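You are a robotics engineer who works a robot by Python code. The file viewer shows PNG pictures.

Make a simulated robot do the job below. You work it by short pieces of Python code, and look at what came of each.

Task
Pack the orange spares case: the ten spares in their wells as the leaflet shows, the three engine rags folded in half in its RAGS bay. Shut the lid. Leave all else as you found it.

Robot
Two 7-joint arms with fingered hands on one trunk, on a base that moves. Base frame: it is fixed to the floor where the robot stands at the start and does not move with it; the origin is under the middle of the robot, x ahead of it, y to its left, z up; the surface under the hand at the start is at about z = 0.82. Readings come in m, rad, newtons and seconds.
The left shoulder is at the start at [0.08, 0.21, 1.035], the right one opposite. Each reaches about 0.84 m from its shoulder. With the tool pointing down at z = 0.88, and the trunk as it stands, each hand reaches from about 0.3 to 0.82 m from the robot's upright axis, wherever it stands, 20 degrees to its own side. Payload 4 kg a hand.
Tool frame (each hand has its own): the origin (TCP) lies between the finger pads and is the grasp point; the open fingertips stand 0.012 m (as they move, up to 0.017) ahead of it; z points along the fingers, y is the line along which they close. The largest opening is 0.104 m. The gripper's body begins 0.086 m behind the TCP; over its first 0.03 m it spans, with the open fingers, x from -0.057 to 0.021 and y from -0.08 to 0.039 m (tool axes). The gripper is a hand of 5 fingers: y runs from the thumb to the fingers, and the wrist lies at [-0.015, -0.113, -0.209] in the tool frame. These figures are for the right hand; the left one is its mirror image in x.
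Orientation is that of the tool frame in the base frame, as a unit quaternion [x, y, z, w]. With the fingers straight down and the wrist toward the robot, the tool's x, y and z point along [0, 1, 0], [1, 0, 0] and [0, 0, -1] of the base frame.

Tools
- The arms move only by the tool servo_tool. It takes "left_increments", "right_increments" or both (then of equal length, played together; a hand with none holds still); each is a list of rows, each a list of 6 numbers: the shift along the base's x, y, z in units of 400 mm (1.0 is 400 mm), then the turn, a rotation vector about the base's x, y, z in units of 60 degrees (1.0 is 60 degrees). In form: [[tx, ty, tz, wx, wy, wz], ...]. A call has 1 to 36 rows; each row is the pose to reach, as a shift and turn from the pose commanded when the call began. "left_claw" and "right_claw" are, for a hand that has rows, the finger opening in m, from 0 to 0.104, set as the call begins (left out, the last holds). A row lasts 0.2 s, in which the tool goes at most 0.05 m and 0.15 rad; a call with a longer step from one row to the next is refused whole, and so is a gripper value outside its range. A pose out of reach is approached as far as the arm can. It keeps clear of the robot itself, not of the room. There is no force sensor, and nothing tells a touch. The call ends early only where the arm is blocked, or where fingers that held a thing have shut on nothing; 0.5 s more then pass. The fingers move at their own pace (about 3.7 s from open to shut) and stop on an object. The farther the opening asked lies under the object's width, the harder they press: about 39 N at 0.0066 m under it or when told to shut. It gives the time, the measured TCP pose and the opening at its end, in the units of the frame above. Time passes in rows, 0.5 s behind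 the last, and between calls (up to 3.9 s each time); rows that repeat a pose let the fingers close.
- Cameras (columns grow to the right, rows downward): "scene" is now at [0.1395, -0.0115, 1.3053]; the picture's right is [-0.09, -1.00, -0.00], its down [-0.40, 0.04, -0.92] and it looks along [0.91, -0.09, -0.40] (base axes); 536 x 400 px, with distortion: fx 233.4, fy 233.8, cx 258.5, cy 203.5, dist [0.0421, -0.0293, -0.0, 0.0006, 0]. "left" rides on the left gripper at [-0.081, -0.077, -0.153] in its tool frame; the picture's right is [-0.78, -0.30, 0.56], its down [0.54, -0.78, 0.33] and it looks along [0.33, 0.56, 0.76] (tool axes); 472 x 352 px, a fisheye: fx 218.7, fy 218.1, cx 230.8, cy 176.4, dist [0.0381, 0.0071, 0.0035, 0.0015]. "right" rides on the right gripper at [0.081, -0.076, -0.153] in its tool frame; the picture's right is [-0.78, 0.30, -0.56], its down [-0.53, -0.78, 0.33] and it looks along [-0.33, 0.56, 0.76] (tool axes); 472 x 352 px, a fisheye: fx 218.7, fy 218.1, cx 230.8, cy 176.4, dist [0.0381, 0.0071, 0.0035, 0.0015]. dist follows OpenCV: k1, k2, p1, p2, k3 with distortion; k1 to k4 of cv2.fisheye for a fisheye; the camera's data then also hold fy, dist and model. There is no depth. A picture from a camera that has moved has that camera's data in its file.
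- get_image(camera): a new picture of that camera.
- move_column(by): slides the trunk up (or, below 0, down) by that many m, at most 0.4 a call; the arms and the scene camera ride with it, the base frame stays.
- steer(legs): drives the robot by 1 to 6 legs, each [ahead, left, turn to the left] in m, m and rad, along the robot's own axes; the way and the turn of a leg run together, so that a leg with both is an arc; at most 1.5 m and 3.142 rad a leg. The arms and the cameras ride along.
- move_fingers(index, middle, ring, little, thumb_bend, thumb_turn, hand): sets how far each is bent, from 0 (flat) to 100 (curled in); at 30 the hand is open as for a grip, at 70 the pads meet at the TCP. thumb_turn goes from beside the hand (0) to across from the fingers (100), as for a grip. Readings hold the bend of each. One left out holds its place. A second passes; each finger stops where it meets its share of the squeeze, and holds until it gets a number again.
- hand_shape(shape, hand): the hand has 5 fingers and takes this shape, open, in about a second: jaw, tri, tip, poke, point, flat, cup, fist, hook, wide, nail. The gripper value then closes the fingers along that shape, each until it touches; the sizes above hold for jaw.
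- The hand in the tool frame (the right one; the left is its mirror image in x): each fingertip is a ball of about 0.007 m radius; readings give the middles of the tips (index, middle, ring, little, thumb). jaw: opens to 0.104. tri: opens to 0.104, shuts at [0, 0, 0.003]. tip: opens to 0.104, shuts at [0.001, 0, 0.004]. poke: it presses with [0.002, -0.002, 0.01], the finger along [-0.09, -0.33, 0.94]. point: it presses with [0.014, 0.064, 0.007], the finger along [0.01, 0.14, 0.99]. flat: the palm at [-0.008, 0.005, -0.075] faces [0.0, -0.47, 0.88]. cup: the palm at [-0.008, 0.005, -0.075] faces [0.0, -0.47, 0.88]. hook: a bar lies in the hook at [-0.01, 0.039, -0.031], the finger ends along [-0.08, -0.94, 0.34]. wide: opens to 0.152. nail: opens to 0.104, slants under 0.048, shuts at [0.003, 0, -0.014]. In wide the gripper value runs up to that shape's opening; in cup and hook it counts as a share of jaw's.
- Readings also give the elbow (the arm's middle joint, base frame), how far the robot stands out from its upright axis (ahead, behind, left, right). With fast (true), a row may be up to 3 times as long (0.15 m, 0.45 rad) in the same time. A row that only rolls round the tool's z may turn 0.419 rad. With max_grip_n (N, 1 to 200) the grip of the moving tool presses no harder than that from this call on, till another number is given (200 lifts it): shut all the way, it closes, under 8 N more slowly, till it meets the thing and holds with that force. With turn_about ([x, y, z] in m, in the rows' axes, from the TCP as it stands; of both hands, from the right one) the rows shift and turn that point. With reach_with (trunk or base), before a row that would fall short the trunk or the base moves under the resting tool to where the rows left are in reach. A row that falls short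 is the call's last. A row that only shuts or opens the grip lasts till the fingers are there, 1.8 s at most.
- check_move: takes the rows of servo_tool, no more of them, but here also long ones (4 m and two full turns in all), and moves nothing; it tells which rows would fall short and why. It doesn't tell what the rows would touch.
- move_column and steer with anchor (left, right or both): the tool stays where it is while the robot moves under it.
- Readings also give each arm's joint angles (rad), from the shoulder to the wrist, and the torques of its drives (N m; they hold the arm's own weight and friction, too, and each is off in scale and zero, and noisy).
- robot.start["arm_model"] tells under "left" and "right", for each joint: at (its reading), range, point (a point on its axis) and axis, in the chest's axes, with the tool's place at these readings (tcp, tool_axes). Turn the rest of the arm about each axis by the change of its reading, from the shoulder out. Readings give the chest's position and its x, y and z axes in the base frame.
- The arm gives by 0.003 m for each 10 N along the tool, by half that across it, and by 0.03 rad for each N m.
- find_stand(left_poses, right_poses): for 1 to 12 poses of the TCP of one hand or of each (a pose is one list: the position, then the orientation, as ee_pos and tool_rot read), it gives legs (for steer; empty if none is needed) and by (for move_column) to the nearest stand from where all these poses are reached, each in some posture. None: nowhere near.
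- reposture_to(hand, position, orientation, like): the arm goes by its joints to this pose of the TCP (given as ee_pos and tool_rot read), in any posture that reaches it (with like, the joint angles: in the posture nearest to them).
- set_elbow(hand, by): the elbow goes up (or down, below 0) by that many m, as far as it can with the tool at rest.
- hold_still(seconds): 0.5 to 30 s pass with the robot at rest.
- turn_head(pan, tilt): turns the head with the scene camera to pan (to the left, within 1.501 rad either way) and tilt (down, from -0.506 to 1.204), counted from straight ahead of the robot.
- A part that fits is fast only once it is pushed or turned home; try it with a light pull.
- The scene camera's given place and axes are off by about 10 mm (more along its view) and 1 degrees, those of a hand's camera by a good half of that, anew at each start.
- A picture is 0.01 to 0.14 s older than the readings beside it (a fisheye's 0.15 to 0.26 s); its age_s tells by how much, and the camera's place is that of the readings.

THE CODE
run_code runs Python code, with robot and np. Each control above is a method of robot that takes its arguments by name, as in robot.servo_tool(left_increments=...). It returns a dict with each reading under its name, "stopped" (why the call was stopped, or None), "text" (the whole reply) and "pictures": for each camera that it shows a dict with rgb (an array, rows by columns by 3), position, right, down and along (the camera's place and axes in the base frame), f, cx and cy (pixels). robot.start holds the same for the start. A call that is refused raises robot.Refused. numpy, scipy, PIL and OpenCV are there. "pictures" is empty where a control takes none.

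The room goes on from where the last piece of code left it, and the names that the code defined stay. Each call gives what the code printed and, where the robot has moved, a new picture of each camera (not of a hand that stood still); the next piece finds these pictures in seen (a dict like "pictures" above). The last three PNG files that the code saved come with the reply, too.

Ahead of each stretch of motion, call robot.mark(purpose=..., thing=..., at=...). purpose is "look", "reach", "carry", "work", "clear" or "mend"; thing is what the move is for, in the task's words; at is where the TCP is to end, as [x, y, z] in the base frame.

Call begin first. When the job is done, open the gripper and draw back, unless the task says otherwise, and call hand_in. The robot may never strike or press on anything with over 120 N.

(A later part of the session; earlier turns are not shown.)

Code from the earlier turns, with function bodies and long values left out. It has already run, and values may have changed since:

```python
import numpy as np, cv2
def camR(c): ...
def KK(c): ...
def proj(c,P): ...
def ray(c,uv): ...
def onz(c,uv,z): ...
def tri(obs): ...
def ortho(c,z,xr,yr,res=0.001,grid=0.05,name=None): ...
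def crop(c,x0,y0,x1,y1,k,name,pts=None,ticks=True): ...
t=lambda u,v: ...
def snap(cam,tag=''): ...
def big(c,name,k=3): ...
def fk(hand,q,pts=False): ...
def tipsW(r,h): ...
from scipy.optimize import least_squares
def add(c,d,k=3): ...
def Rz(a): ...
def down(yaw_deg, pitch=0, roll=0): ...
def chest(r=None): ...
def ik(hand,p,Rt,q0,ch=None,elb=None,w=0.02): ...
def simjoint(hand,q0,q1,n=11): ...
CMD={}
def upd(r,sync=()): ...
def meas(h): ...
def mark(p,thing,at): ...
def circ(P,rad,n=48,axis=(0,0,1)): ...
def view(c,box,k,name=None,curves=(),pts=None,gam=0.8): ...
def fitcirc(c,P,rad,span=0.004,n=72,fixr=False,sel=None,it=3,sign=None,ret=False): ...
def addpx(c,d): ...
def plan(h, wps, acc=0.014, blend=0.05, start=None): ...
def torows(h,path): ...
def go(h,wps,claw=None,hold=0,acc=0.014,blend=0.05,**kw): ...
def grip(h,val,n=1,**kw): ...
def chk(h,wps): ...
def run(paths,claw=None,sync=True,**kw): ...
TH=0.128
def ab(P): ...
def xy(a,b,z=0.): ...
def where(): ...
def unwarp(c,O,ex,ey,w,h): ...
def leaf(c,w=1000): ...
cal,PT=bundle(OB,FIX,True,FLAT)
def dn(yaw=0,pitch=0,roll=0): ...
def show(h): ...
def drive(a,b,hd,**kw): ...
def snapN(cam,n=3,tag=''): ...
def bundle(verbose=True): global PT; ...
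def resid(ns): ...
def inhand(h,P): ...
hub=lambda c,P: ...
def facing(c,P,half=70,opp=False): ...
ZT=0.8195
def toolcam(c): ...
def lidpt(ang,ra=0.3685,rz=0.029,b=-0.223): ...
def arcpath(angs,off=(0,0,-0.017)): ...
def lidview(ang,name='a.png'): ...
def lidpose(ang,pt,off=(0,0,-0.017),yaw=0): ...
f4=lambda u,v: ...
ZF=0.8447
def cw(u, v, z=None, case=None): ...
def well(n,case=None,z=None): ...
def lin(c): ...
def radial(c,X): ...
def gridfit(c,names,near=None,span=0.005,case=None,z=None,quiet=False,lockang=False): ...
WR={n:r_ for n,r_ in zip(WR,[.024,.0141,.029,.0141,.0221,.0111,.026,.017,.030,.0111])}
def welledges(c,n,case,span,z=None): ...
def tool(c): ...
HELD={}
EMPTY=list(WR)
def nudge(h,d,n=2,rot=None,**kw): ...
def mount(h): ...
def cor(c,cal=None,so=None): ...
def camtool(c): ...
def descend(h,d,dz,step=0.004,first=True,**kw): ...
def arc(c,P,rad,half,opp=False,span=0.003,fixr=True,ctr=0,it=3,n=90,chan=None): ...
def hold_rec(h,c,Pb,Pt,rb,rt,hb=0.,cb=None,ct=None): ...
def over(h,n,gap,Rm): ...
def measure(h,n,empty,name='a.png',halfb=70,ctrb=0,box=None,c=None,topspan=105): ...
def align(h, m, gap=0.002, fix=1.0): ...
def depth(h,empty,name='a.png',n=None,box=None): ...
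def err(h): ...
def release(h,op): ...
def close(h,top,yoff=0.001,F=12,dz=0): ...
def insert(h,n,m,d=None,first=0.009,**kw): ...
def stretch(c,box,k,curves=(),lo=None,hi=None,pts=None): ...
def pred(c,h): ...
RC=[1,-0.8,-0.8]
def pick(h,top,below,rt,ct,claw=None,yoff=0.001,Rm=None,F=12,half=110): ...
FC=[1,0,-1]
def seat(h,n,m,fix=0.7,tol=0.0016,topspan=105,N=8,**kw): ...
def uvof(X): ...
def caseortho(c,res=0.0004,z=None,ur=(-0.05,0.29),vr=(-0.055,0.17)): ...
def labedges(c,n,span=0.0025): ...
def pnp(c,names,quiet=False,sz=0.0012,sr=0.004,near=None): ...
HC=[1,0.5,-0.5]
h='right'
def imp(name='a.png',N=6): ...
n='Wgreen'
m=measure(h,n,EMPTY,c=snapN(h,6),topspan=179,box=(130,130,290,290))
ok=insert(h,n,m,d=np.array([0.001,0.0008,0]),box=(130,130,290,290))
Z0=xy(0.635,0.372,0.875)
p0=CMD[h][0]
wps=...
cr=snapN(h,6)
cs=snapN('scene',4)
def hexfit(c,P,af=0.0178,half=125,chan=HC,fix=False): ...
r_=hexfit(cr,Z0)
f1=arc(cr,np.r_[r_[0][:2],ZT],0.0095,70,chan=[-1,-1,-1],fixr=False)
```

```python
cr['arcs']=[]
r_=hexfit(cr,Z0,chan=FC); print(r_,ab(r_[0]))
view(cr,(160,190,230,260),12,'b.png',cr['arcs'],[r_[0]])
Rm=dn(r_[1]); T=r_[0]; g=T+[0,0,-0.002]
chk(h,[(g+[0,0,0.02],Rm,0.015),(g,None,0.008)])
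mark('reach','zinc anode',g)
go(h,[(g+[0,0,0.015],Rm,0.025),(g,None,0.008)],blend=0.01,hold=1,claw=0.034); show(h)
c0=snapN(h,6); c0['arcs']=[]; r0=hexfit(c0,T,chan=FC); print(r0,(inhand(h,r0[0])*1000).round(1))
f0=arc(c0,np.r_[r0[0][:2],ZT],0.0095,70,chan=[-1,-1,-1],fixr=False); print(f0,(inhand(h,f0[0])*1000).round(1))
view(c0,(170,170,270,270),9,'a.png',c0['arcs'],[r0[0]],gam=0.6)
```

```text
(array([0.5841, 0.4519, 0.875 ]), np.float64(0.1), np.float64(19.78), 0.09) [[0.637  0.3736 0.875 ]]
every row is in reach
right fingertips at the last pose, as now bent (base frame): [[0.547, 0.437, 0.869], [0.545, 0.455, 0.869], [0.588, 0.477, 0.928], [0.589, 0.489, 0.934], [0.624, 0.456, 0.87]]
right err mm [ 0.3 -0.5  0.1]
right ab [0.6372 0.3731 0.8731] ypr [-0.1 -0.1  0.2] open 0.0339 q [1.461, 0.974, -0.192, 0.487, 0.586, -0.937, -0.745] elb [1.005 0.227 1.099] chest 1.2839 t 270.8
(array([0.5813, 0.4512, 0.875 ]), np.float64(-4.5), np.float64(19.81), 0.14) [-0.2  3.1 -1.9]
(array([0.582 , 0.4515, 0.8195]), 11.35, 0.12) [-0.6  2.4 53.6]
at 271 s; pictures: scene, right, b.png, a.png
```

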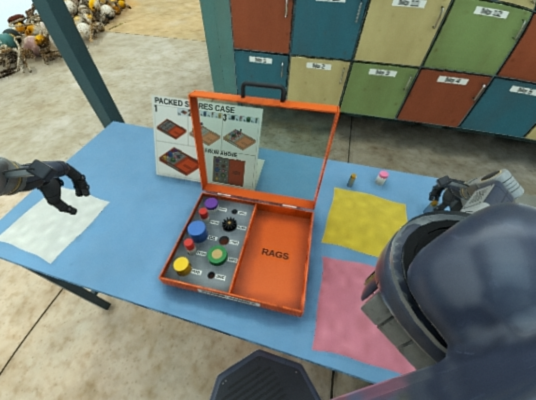

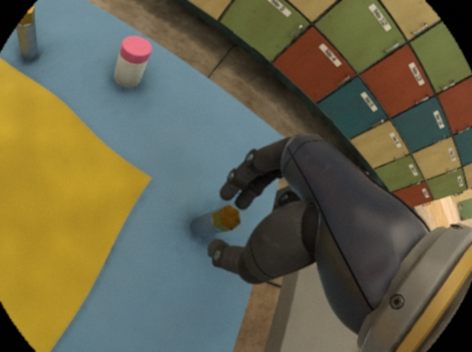

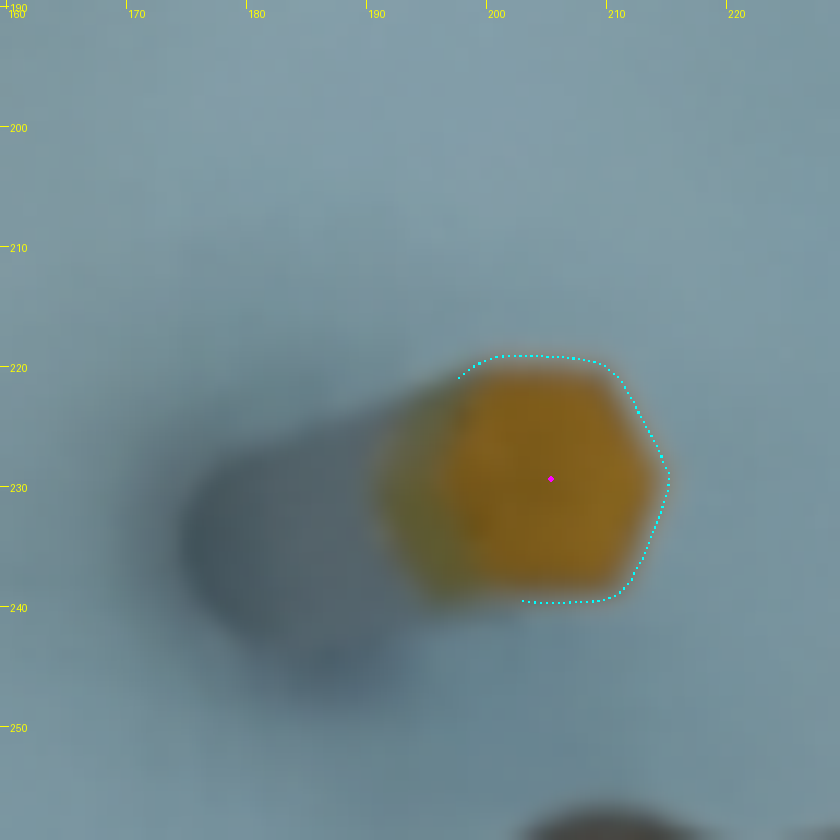

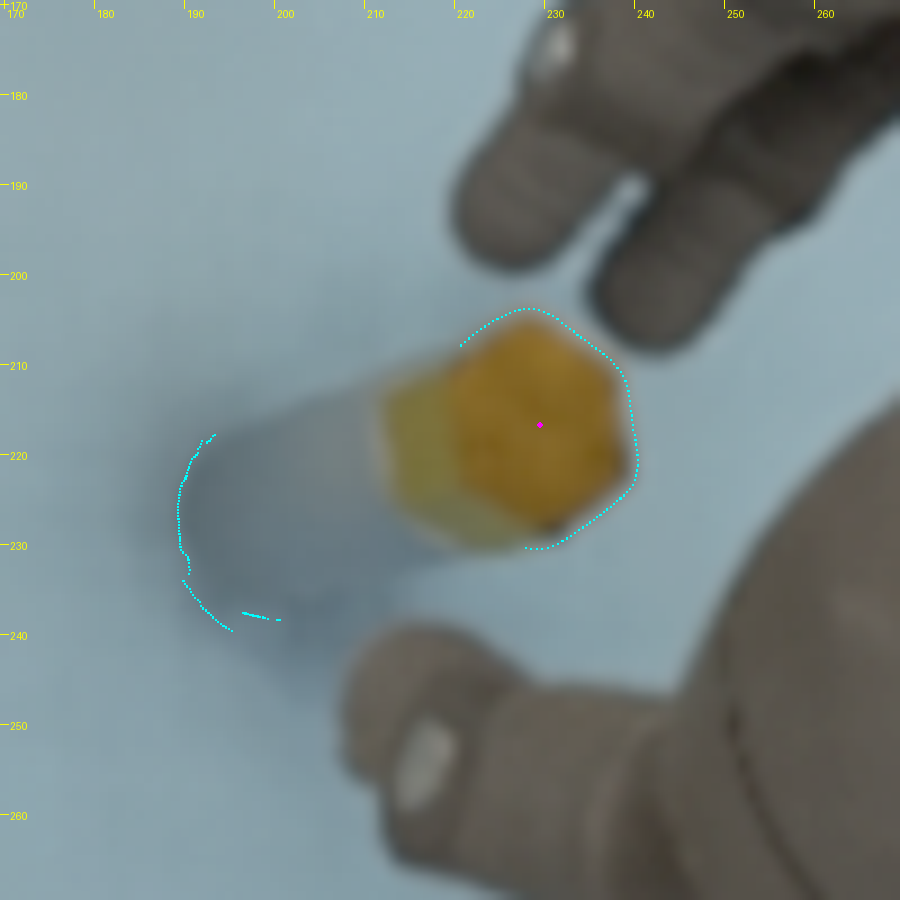

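```python
close(h,r0[0],0.001,12)
c1=snapN(h,6); c1['arcs']=[]; r1=hexfit(c1,r0[0],chan=FC); print(r1,(inhand(h,r1[0])*1000).round(1))
f1=arc(c1,np.r_[r1[0][:2],ZT],0.0100,55,ctr=0,chan=[-1,-1,-1]); print(f1,(inhand(h,f1[0])*1000).round(1))
view(c1,(170,170,270,270),9,'a.png',c1['arcs'],[r1[0]],gam=0.6)
```

```text
right err mm [ 0.2  0.4 -0.4]
right ab [0.6354 0.3736 0.8727] ypr [-0.1 -0.1  0.2] open 0.0093 q [1.457, 0.984, -0.19, 0.466, 0.59, -0.929, -0.75] elb [1.003 0.227 1.102] chest 1.2839 t 272.6
[[0.009, 0.0152, 0.0043], [-0.0092, 0.0052, 0.0028]] [-0.0003, -0.0139, 0.0034]
(array([0.58  , 0.4486, 0.875 ]), np.float64(4.3), np.float64(19.06), 0.23) [ 2.8  2.8 -2.3]
(array([0.5814, 0.4484, 0.8195]), 10.0, 0.16) [ 2.9  1.6 53.2]
at 273 s; pictures: scene, right, a.png
```

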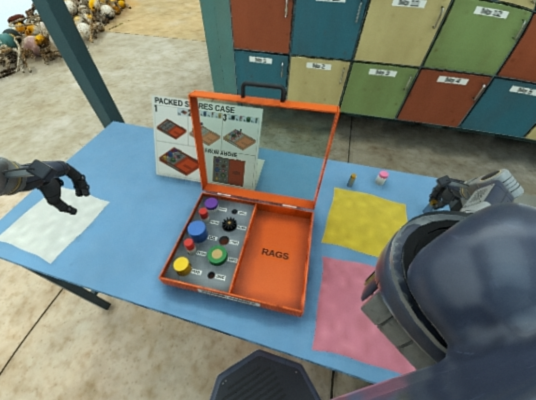

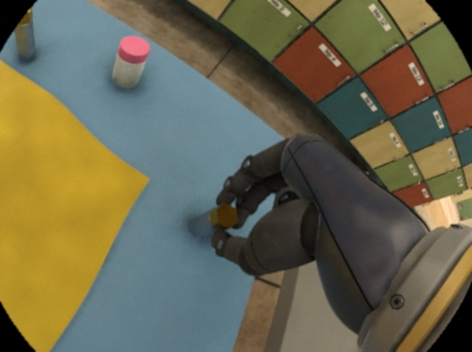

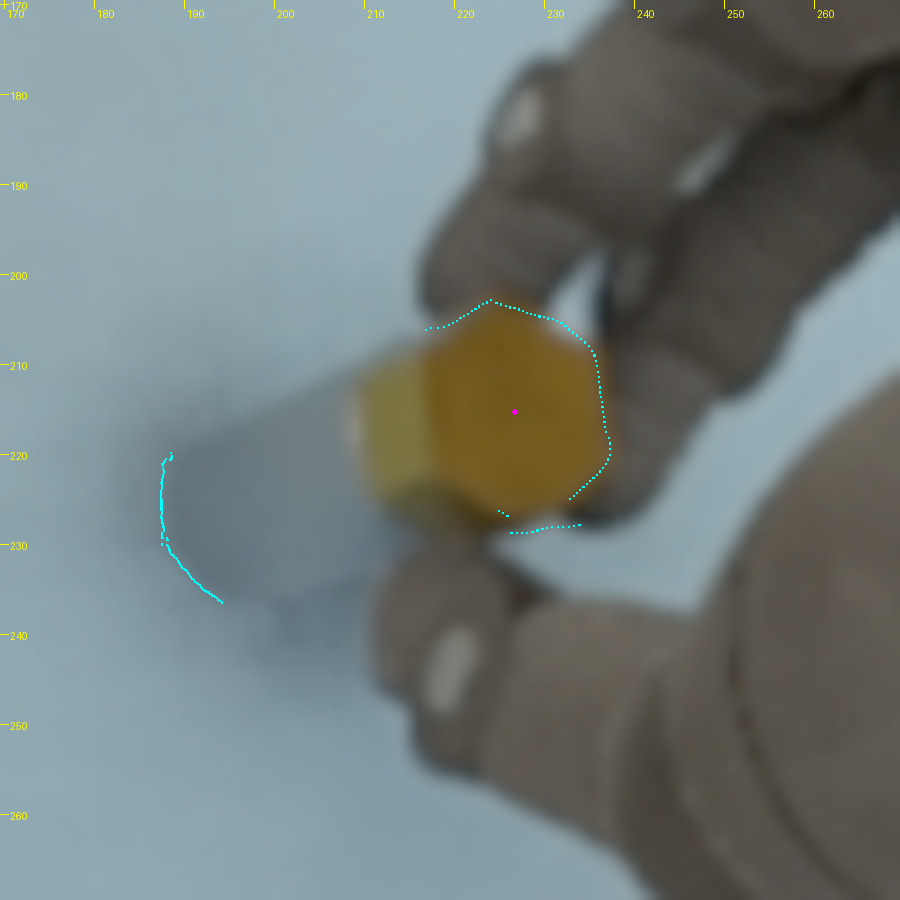

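```python
hold_rec(h,c1,f1[0],r1[0],0.010,0.0095,0.,None,FC)
Rw=dn(55); n='Wzinc1'; P=over(h,n,0.006,Rw)+[-0.001,-0.0005,0]; print(ab(P))
mark('carry','zinc anode',over(h,n,-0.021,Rw))
p0=CMD[h][0]
wps=[(p0+[0.01,0,0.085],None,0.02),(xy(0.92,0.11,0.985),dn(25),0.042),(xy(0.89,-0.2,0.975),dn(50),0.042),(P+[0,0,0.045],Rw,0.03),(P,None,0.012)]
chk(h,wps)
go(h,wps,hold=1); show(h)
def zinc(n,name='a.png',N=8,cb=None,halfb=70,rb=0.0098):
    c=snapN(h,N); c['arcs']=[]; H=HELD[h]; pnp(c,[e for e in EMPTY if e!=n]); p,Rm=camtool(c)
    rt=hexfit(c,p+Rm.apply(H['t']),chan=FC); t_=rt[0]
    b,_,eb=arc(c,p+Rm.apply(H['b']),rb,halfb,chan=cb); tl=t_-b; ax=tl/tl[2]; d=well(n)-b
    print('foot res',eb,'in hand',(Rm.inv().apply(b-p)*1000).round(1),'top',rt[1:],(Rm.inv().apply(t_-p)*1000).round(1))
    print('TO WELL mm',(d*1000).round(2),'lean deg',np.degrees(ax[:2]).round(1),'top to well',((well(n)-t_)*1000).round(1))
    view(c,(165,175,255,265),10,name,list(c['E'].values())+c['arcs'],circ(well(n),WR[n],16),gam=0.6)
    c['b']=b;c['d']=d;c['ax']=ax;c['bt']=Rm.inv().apply(b-p); c['hb']=c['bt']; c['ht']=Rm.inv().apply(t_-p); return c
m=zinc(n,cb=[1,1,1])
```

```text
in hand: foot [ 3.3  1.6 53. ] top [ 3.1  2.9 -2.5]
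[[ 0.8364 -0.2875  0.9037]]
every row is in reach
right fingertips at the last pose, as now bent (base frame): [[0.867, -0.196, 0.9], [0.856, -0.179, 0.901], [0.847, -0.161, 0.961], [0.837, -0.154, 0.967], [0.873, -0.166, 0.901]]
right err mm [ 0.  -0.6  0.4]
right ab [ 0.8364 -0.2881  0.9041] ypr [55.3  0.2  0.1] open 0.0051 q [0.625, 0.576, -0.833, 1.424, 0.393, -1.161, 0.054] elb [1.036 0.065 1.025] chest 1.2838 t 279.8
pnp wells 62 labels 247 shift [ 2.2 -1.1 -1. ] tilt [ 0.7 -0.9  6.9] sd [0.14 0.14 0.13] med 0.05
foot res 0.07 in hand [ 3.4  1.7 53. ] top (np.float64(0.1), np.float64(18.75), 0.17) [ 5.3  5.7 -2.5]
TO WELL mm [-1.15  1.77 -4.86] lean deg [-0.2 -4.5] top to well [ -1.    6.1 -60.4]
at 280 s; pictures: scene, right, a.png
```

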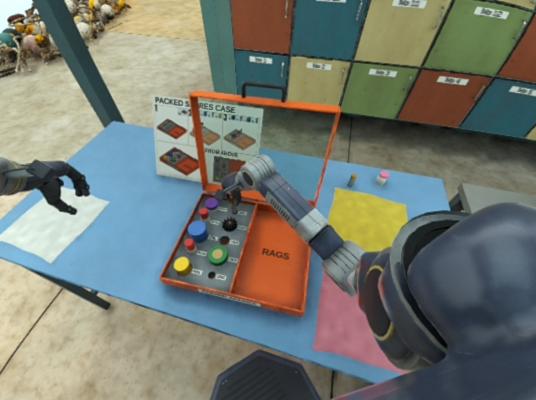

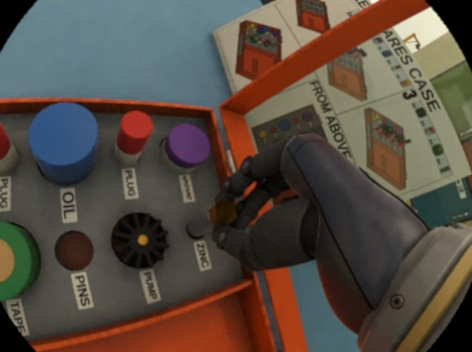

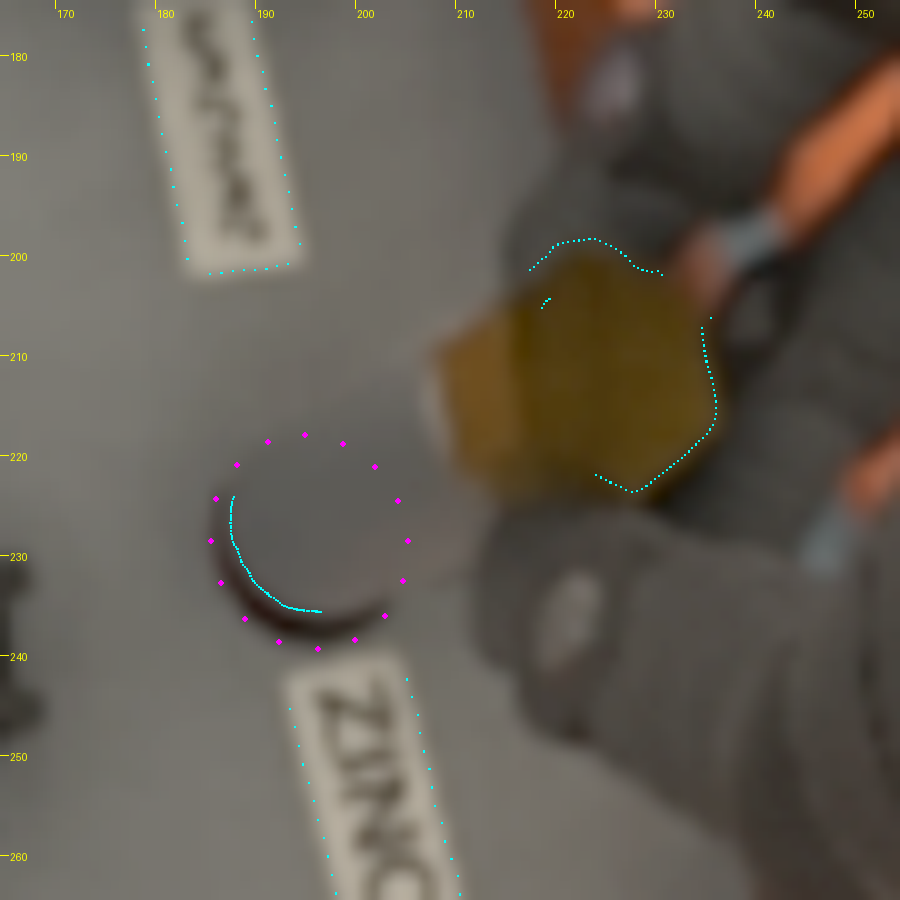

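```python
align(h,m,0.0025,0.85); show(h)
m=zinc(n,cb=[1,1,1])
```

```text
right err mm [-0.4  0.  -0.2]
right ab [ 0.8357 -0.2827  0.9012] ypr [55.2  3.6  1.5] open 0.0051 q [0.679, 0.511, -0.829, 1.461, 0.403, -1.094, 0.003] elb [1.052 0.075 1.016] chest 1.2838 t 280.7
pnp wells 65 labels 242 shift [ 1.6 -1.1 -1.5] tilt [ 1.7 -1.4  6.5] sd [0.14 0.13 0.14] med 0.05
foot res 0.09 in hand [ 3.7  1.6 53. ] top (np.float64(-1.8), np.float64(19.51), 0.1) [ 5.6  5.2 -2.5]
TO WELL mm [ 0.79 -0.03 -1.91] lean deg [ 0.3 -0.4] top to well [  0.5   0.3 -57.6]
at 281 s; pictures: scene, right, a.png
```

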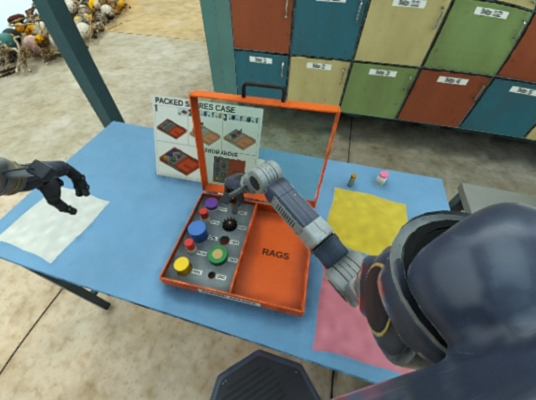

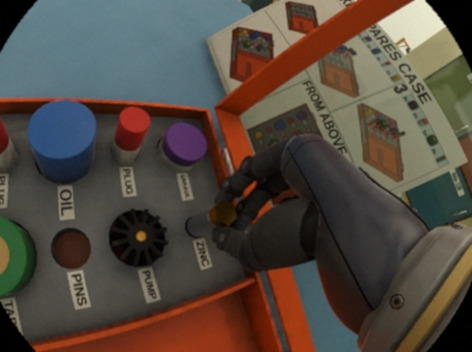

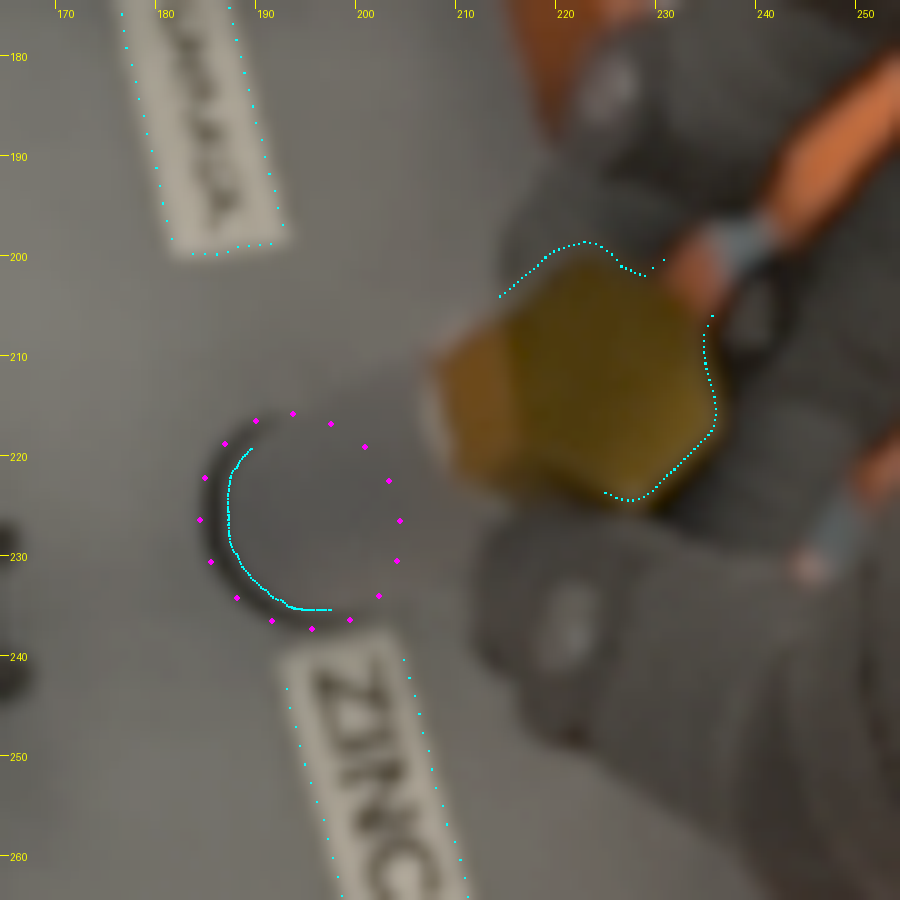

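```python
HELD[h]['b']=m['hb'];HELD[h]['t']=m['ht']
def zdepth(n,name='a.png'):
    c=snapN(h,6); c['arcs']=[]; H=HELD[h]; pnp(c,[e for e in EMPTY if e!=n]); p,Rm=camtool(c)
    t_=hexfit(c,p+Rm.apply(H['t']),chan=FC)[0]; z=(p+Rm.apply(H['b']))[2]-ZF; slip=Rm.inv().apply(t_-p)-H['t']
    print('foot z',round(z*1000,1),'slip',(slip*1000).round(1),'top to well',((t_-well(n))*1000).round(1))
    view(c,(165,175,255,265),10,name,list(c['E'].values())+c['arcs'],circ(well(n),WR[n],16),gam=0.6); return z,np.linalg.norm(slip)
descend(h,m['d']*0.7,-0.009,0.003,sync=False); e=err(h); print(e); z,sl=zdepth(n)
if e[2]<1.4 and z<-0.004 and sl<0.002:
    descend(h,[0,0],-(0.0225+z),0.004,first=False,sync=False); print(err(h)); zdepth(n,'b.png')
show(h)
```

```text
[ 0.85   -0.0773  0.    ]
pnp wells 64 labels 231 shift [ 0.8 -0.2  0.1] tilt [ 1.8 -1.2  6.8] sd [0.12 0.12 0.12] med 0.06
foot z -5.7 slip [-0.  -0.1 -0. ] top to well [ 0.1  0.4 50. ]
[-0.15    0.0227  2.2449]
pnp wells 63 labels 206 shift [ 1.4 -1.  -1.6] tilt [ 3.5 -1.   7.2] sd [0.09 0.09 0.12] med 0.05
foot z -21.7 slip [-1.5  0.7  0. ] top to well [-1.9 -0.3 33.9]
right ab [ 0.836  -0.2827  0.8776] ypr [55.2  3.8  1.5] open 0.0054 q [0.677, 0.48, -0.831, 1.41, 0.393, -1.023, -0.023] elb [1.06  0.076 1.012] chest 1.2839 t 283.2
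at 283 s; pictures: scene, right, a.png, b.png
```

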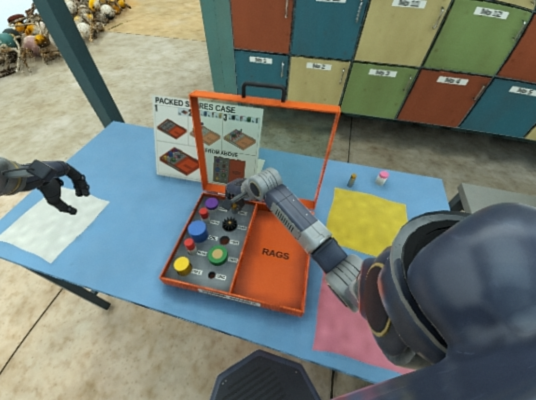

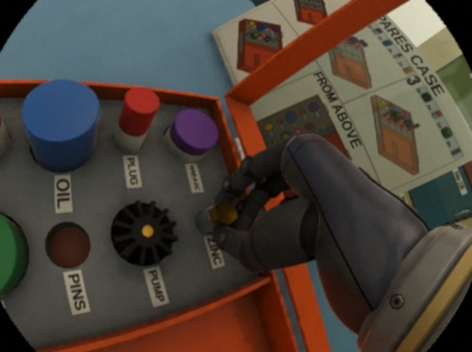

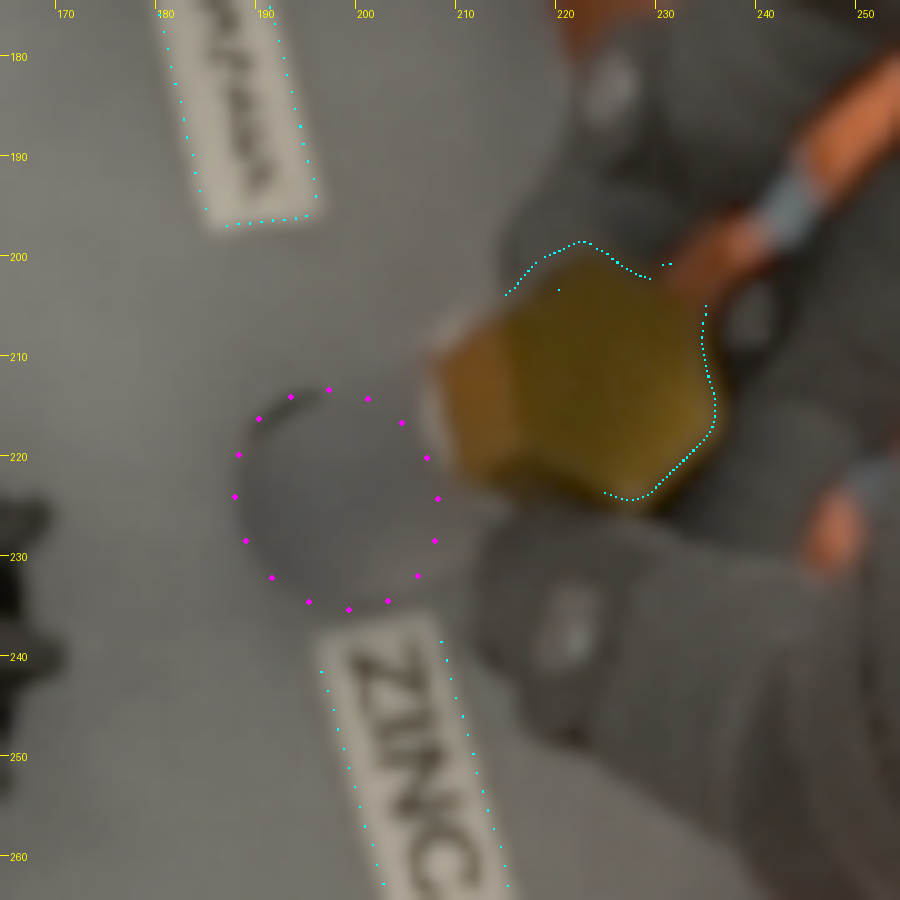

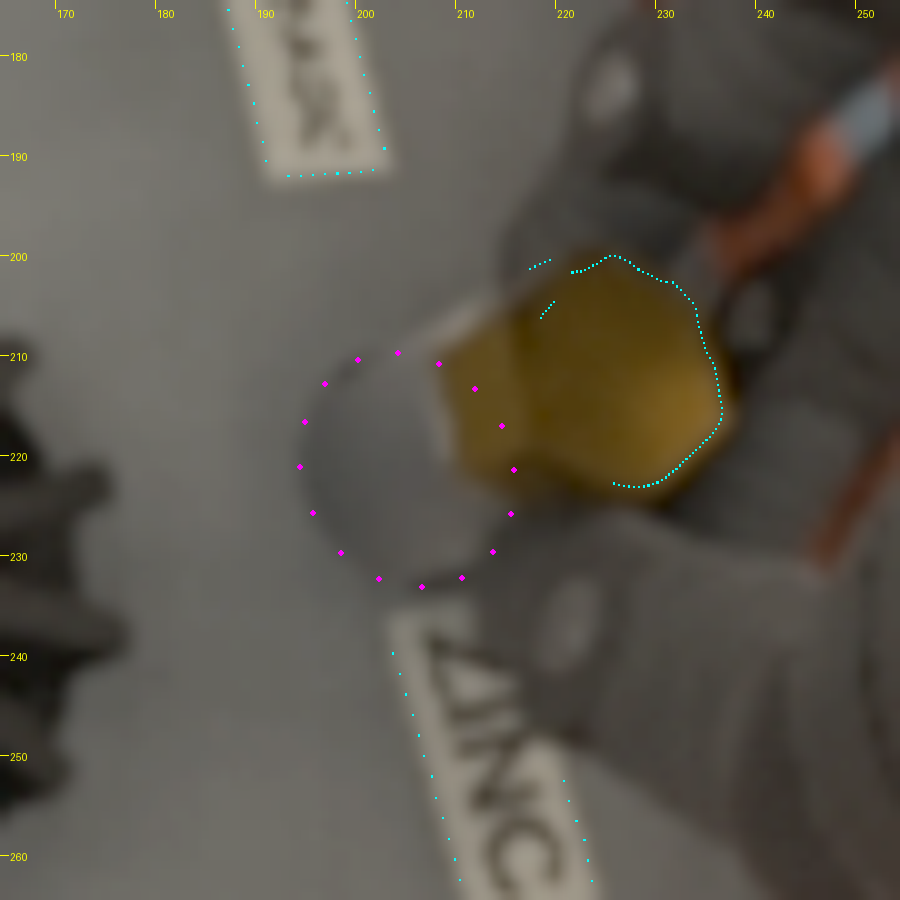

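```python
print(ab(PT['pink']),ab(PT['an2']))
for nm,z in (('an2',0.873),('pink',0.862)):
  for yaw in (-10,10,25,40):
    P=PT[nm].copy(); P[2]=z
    print(nm,yaw); chk(h,[(CMD[h][0]+[0,0,0.09],None),(xy(0.90,0.13,1.0),dn(25)),(P+[0,0,0.09],dn(yaw)),(P,None)])
```

```text
[[0.5259 0.2124 0.8659]] [[0.5751 0.1005 0.8723]]
an2 -10
every row is in reach
right fingertips at the last pose, as now bent (base frame): [[0.543, 0.164, 0.869], [0.56, 0.183, 0.873], [0.563, 0.198, 0.939], [0.566, 0.21, 0.943], [0.57, 0.172, 0.87]]
an2 10
every row is in reach
right fingertips at the last pose, as now bent (base frame): [[0.547, 0.159, 0.869], [0.557, 0.183, 0.873], [0.554, 0.198, 0.939], [0.553, 0.211, 0.943], [0.57, 0.176, 0.87]]
an2 25
every row is in reach
right fingertips at the last pose, as now bent (base frame): [[0.551, 0.157, 0.869], [0.554, 0.183, 0.873], [0.548, 0.197, 0.939], [0.543, 0.208, 0.943], [0.569, 0.179, 0.87]]
an2 40
every row is in reach
right fingertips at the last pose, as now bent (base frame): [[0.555, 0.155, 0.869], [0.552, 0.181, 0.873], [0.542, 0.193, 0.939], [0.535, 0.203, 0.943], [0.567, 0.181, 0.87]]
pink -10
every row is in reach
right fingertips at the last pose, as now bent (base frame): [[0.479, 0.269, 0.858], [0.497, 0.288, 0.862], [0.5, 0.303, 0.928], [0.503, 0.315, 0.932], [0.507, 0.276, 0.859]]
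pink 10
right hand would fall short: row 24, 25, 26 (row 24: joint 4 at its end (1 is at the shoulder); short by 0.011 m and 0.0 rad; the last pose is in reach with the trunk moved by -0.05 m; with reach_with the robot looks for a place from which the rows are in reach)
right fingertips at the last pose, as now bent (base frame): [[0.484, 0.264, 0.858], [0.494, 0.288, 0.862], [0.491, 0.303, 0.928], [0.49, 0.315, 0.932], [0.507, 0.281, 0.859]]
pink 25
right hand would fall short: row 23, 24, 25, 26 (row 23: joint 4 at its end (1 is at the shoulder); short by 0.014 m and 0.0 rad; the last pose is in reach with the trunk moved by -0.2 m; with reach_with the robot looks for a place from which the rows are in reach)
right fingertips at the last pose, as now bent (base frame): [[0.488, 0.261, 0.858], [0.491, 0.287, 0.862], [0.485, 0.301, 0.928], [0.48, 0.313, 0.932], [0.506, 0.283, 0.859]]
pink 40
right hand would fall short: row 22, 23, 24, 25, 26 (row 22: joint 4 at its end (1 is at the shoulder); short by 0.009 m and 0.0 rad; no clear posture reaches the last pose from here; it does with the base 0.0 m ahead and -0.1 to the left and the trunk moved by -0.15; with reach_with the robot looks for a place from which the rows are in reach)
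right fingertips at the last pose, as now bent (base frame): [[0.492, 0.26, 0.858], [0.489, 0.286, 0.862], [0.479, 0.298, 0.928], [0.472, 0.308, 0.932], [0.504, 0.286, 0.859]]
at 283 s; pictures: scene
```

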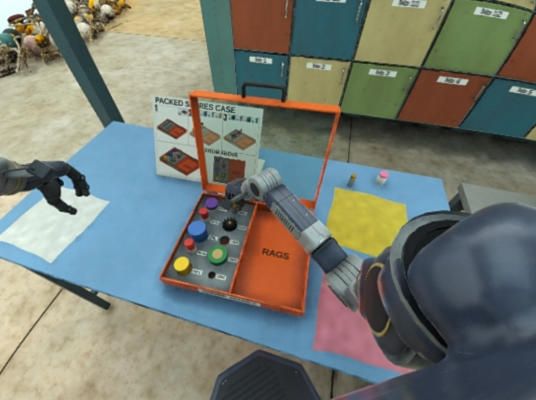

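```python
EMPTY.remove('Wzinc1')
K0=PT['pink'].copy()
mark('clear','zinc anode',CMD[h][0]+[0,0,0.08])
p,Rm=CMD[h]; run({h:[(p+[0,0,0.0015],Rm)]*5},{h:0.034},sync=False); show(h)
p0=CMD[h][0]
mark('reach','pins pot',K0-[0,0,0.004])
wps=[(p0+[0.015,0,0.075],None,0.02),(xy(0.91,-0.12,0.985),dn(42),0.042),(xy(0.88,0.15,0.99),dn(18),0.042),(K0+[0.02,0.0,0.085],dn(-10,3),0.042),(K0+[0,0,0.04],None,0.02)]
chk(h,wps)
go(h,wps,hold=1,claw=0.048); show(h)
cr=snapN(h,6); cs=snapN('scene',4)
view(cs,(150,170,330,320),6,'s.png'); view(cr,(155,180,245,270),10,'b.png',[circ(K0,0.016,40),circ(K0*[1,1,0]+[0,0,ZT],0.016,40)])
```

```text
right ab [ 0.8361 -0.2825  0.8768] ypr [55.2  3.6  1.5] open 0.0342 q [0.677, 0.48, -0.831, 1.41, 0.393, -1.025, -0.023] elb [1.06  0.076 1.012] chest 1.2838 t 284.7
every row is in reach
right fingertips at the last pose, as now bent (base frame): [[0.47, 0.27, 0.903], [0.471, 0.288, 0.903], [0.505, 0.303, 0.962], [0.508, 0.315, 0.967], [0.52, 0.277, 0.902]]
right err mm [ 1.1  0.4 -0.4]
right ab [0.5271 0.2127 0.9055] ypr [-9.9  3.   0.1] open 0.0467 q [1.096, 1.047, -0.286, 0.449, 0.265, -0.78, -0.021] elb [0.951 0.157 1.118] chest 1.2841 t 291.4
at 291 s; pictures: scene, right, s.png, b.png
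```

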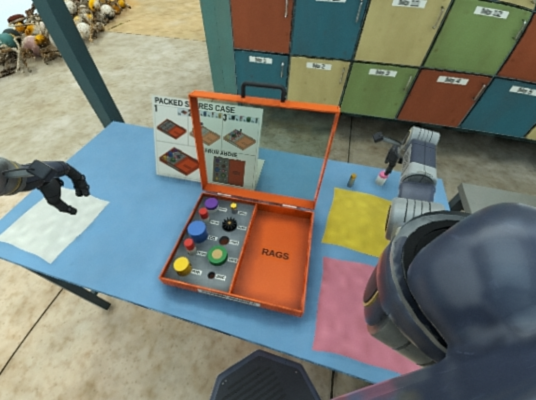

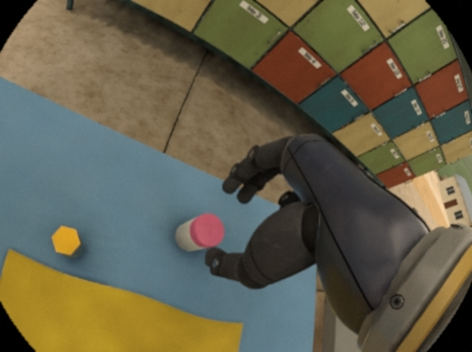

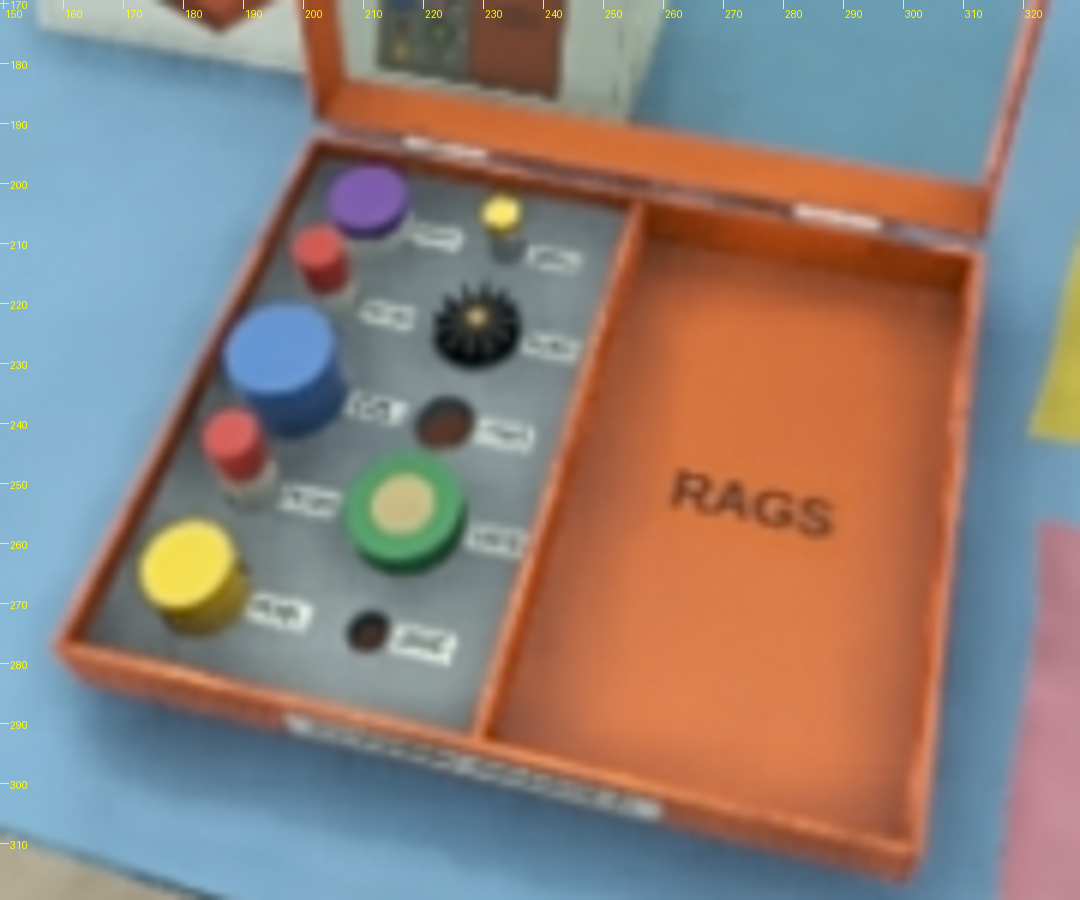

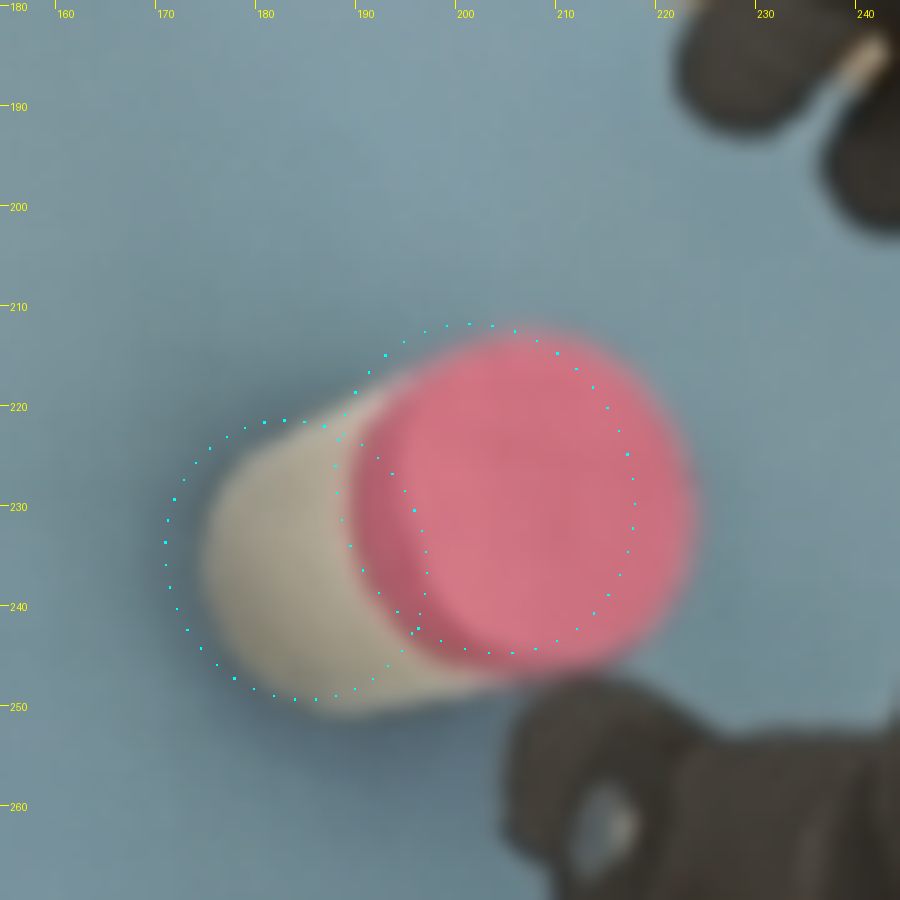

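```python
cr['arcs']=[]
g_=onz(cor(cr),(208.5,230),0.867)
fb=arc(cr,np.r_[g_[:2],ZT],0.016,75,span=0.005,chan=[1,0.5,0],fixr=False); fb2=arc(cr,fb[0],0.016,75,chan=[1,0.5,0]); print(fb,fb2)
for z in (0.864,0.867,0.870):
    t_=arc(cr,np.r_[g_[:2],z],0.016,100,True,span=0.004,chan=RC,fixr=False); t2=arc(cr,t_[0],0.016,100,True,chan=RC); print(z,t_,t2,((t2[0]-fb2[0])*1000).round(1))
view(cr,(155,180,245,270),10,'b.png',cr['arcs'][1:2]+cr['arcs'][4:5])
print(ab(onz(cor(cr),(66,240),0.875)))
```

```text
Traceback (most recent call last):
  File "code95", line 4, in <module>
    fb=arc(cr,np.r_[g_[:2],ZT],0.016,75,span=0.005,chan=[1,0.5,0],fixr=False); fb2=arc(cr,fb[0],0.016,75,chan=[1,0.5,0]); print(fb,fb2)
              ~~~~~^^^^^^^^^^^
ValueError: all the input arrays must have same number of dimensions, but the array at index 0 has 2 dimension(s) and the array at index 1 has 1 dimension(s)
at 291 s; pictures: none, as the robot has not moved
```

```python
cr['arcs']=[]
g_=np.ravel(onz(cor(cr),(208.5,230),0.867))
fb=arc(cr,np.r_[g_[:2],ZT],0.016,75,span=0.005,chan=[1,0.5,0],fixr=False); fb2=arc(cr,fb[0],0.016,75,chan=[1,0.5,0]); print(fb,fb2)
for z in (0.864,0.867,0.870):
    t_=arc(cr,np.r_[g_[:2],z],0.016,100,True,span=0.004,chan=RC,fixr=False); t2=arc(cr,t_[0],0.016,100,True,chan=RC); print(z,t_,t2,((t2[0]-fb2[0])*1000).round(1))
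view(cr,(155,180,245,270),10,'b.png',cr['arcs'][1:2]+cr['arcs'][4:5])
ZB=np.ravel(onz(cor(cr),(66,240),0.875)); print(ab(ZB)); rB=hexfit(cr,ZB,chan=FC,half=179); print(rB,ab(rB[0]))
```

```text
(array([0.4935, 0.2828, 0.8195]), 16.12, 0.08) (array([0.4936, 0.2827, 0.8195]), 16.0, 0.11)
0.864 (array([0.492 , 0.2849, 0.864 ]), 16.09, 0.07) (array([0.4919, 0.285 , 0.864 ]), 16.0, 0.07) [-1.7  2.3 44.5]
0.867 (array([0.4932, 0.2836, 0.867 ]), 15.82, 0.07) (array([0.4934, 0.2834, 0.867 ]), 16.0, 0.09) [-0.2  0.7 47.5]
0.87 (array([0.4944, 0.2822, 0.87  ]), 15.56, 0.06) (array([0.4948, 0.2818, 0.87  ]), 16.0, 0.15) [ 1.2 -0.9 50.5]
[[0.5748 0.1036 0.875 ]]
(array([0.557 , 0.1757, 0.875 ]), np.float64(8.3), np.float64(18.52), 0.05) [[0.5749 0.1032 0.875 ]]
at 291 s; pictures: b.png
```

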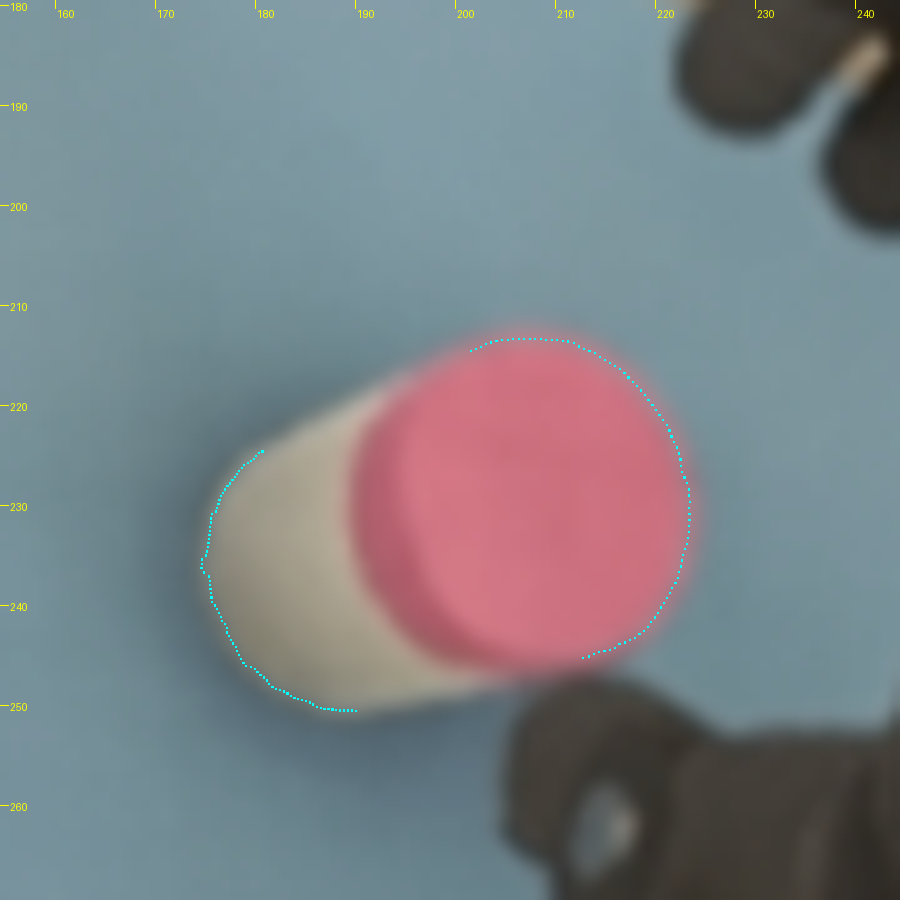

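```python
K=np.array([0.4937,0.2830,0.8678])
mark('reach','pins pot',K-[0,0,0.005])
chk(h,[(K-[0,0,0.005],None)])
c0,c1,T=pick(h,K,0.005,0.0158,RC,yoff=0.001,half=100)
c1['arcs']=[]
a1=arc(c1,T,0.0158,100,True,chan=RC); print(a1,(inhand(h,a1[0])*1000).round(1))
f1=arc(c1,np.r_[a1[0][:2],ZT],0.016,65,chan=[1,0.5,0]); print(f1,(inhand(h,f1[0])*1000).round(1))
view(c1,(165,170,275,280),8,'a.png',c1['arcs'],gam=0.6)
```

```text
every row is in reach
right fingertips at the last pose, as now bent (base frame): [[0.461, 0.275, 0.861], [0.462, 0.292, 0.861], [0.504, 0.307, 0.919], [0.506, 0.319, 0.925], [0.525, 0.281, 0.859]]
right err mm [-1.3 -0.5  0.9]
top in hand before closing [-0.8  1.  -4.2] (15.8, 0.09)
right err mm [ 0.4  0.1 -0.6]
right ab [0.5259 0.218  0.863 ] ypr [-9.8  3.1  0.1] open 0.0218 q [1.068, 1.094, -0.26, 0.211, 0.305, -0.599, -0.094] elb [0.942 0.152 1.129] chest 1.2841 t 295.9
[[0.0092, 0.0185, 0.0038], [-0.0084, 0.0136, 0.0041]] [-0.0011, -0.0224, 0.0026]
(array([0.4912, 0.2813, 0.8678]), 15.8, 0.08) [ 2.2  2.8 -4.7]
(array([0.4921, 0.2813, 0.8195]), 16.0, 0.08) [ 2.1 -0.7 43.5]
at 296 s; pictures: scene, right, a.png
```

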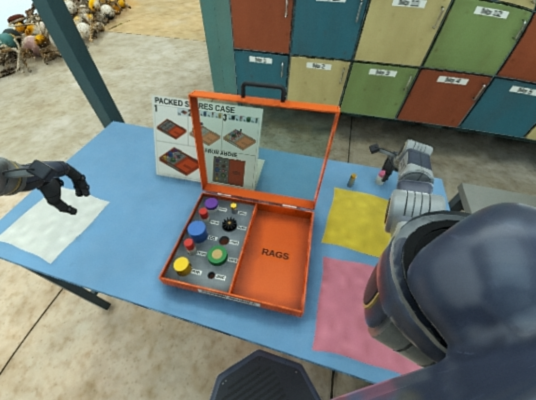

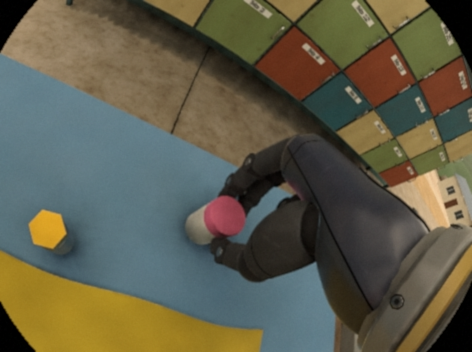

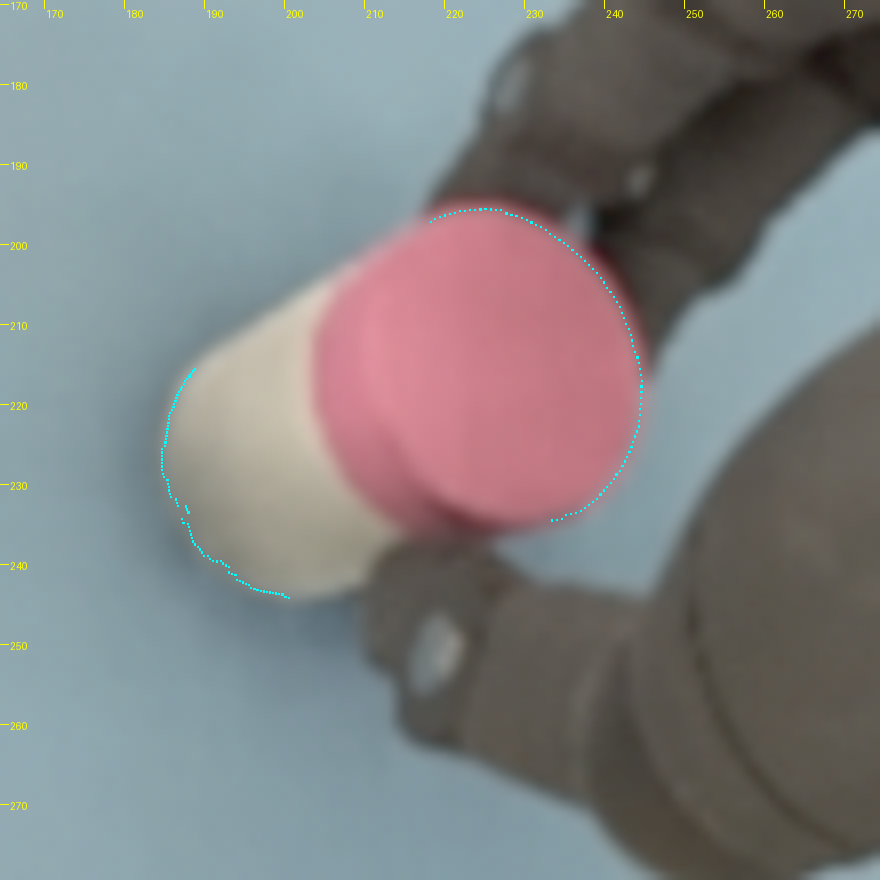

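```python
hold_rec(h,c1,f1[0],a1[0],0.016,0.0158,0.,[1,0.5,0],RC)
Rw=dn(55,3); n='Wpink'; P=over(h,n,0.0055,Rw)+[-0.0012,0.0003,0]; print(ab(P))
mark('carry','pins pot',over(h,n,-0.021,Rw))
p0=CMD[h][0]
wps=[(p0+[0.006,0,0.08],None,0.02),(xy(0.89,0.15,0.98),dn(18,3),0.042),(xy(0.945,-0.15,0.97),dn(48,3),0.042),(P+[0,0,0.055],Rw,0.03),(P,None,0.012)]
chk(h,wps)
go(h,wps,hold=1); show(h)
m=measure(h,n,EMPTY,c=snapN(h,6),topspan=100,box=(150,150,280,280))
```

```text
in hand: foot [ 2.7 -0.8 43.3] top [ 2.8  2.7 -4.9]
[[ 0.9546 -0.28    0.8935]]
every row is in reach
right fingertips at the last pose, as now bent (base frame): [[0.982, -0.177, 0.891], [0.969, -0.163, 0.89], [0.964, -0.137, 0.958], [0.954, -0.13, 0.963], [0.992, -0.136, 0.889]]
right err mm [0.3 0.4 0.1]
right ab [ 0.9549 -0.2796  0.8936] ypr [55.   3.1  0.2] open 0.017 q [0.707, 0.215, -0.995, 1.765, 0.079, -1.183, 0.168] elb [1.134 0.088 0.988] chest 1.2837 t 303.3
pnp wells 53 labels 218 shift [ 1.6 -0.5 -1.2] tilt [ 3.5 -3.5  6.5] sd [0.13 0.13 0.13] med 0.07
foot res 0.08 free r 16.0 [ 0. -0.  0.] in hand [ 4.7 -0.2 43.3] top 0.19 [ 7.7  1.9 -4.9]
TO WELL mm (xy) [-2.31  0.69 -4.08] lean deg [ 3.  -1.2]
at 303 s; pictures: scene, right, a.png
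```

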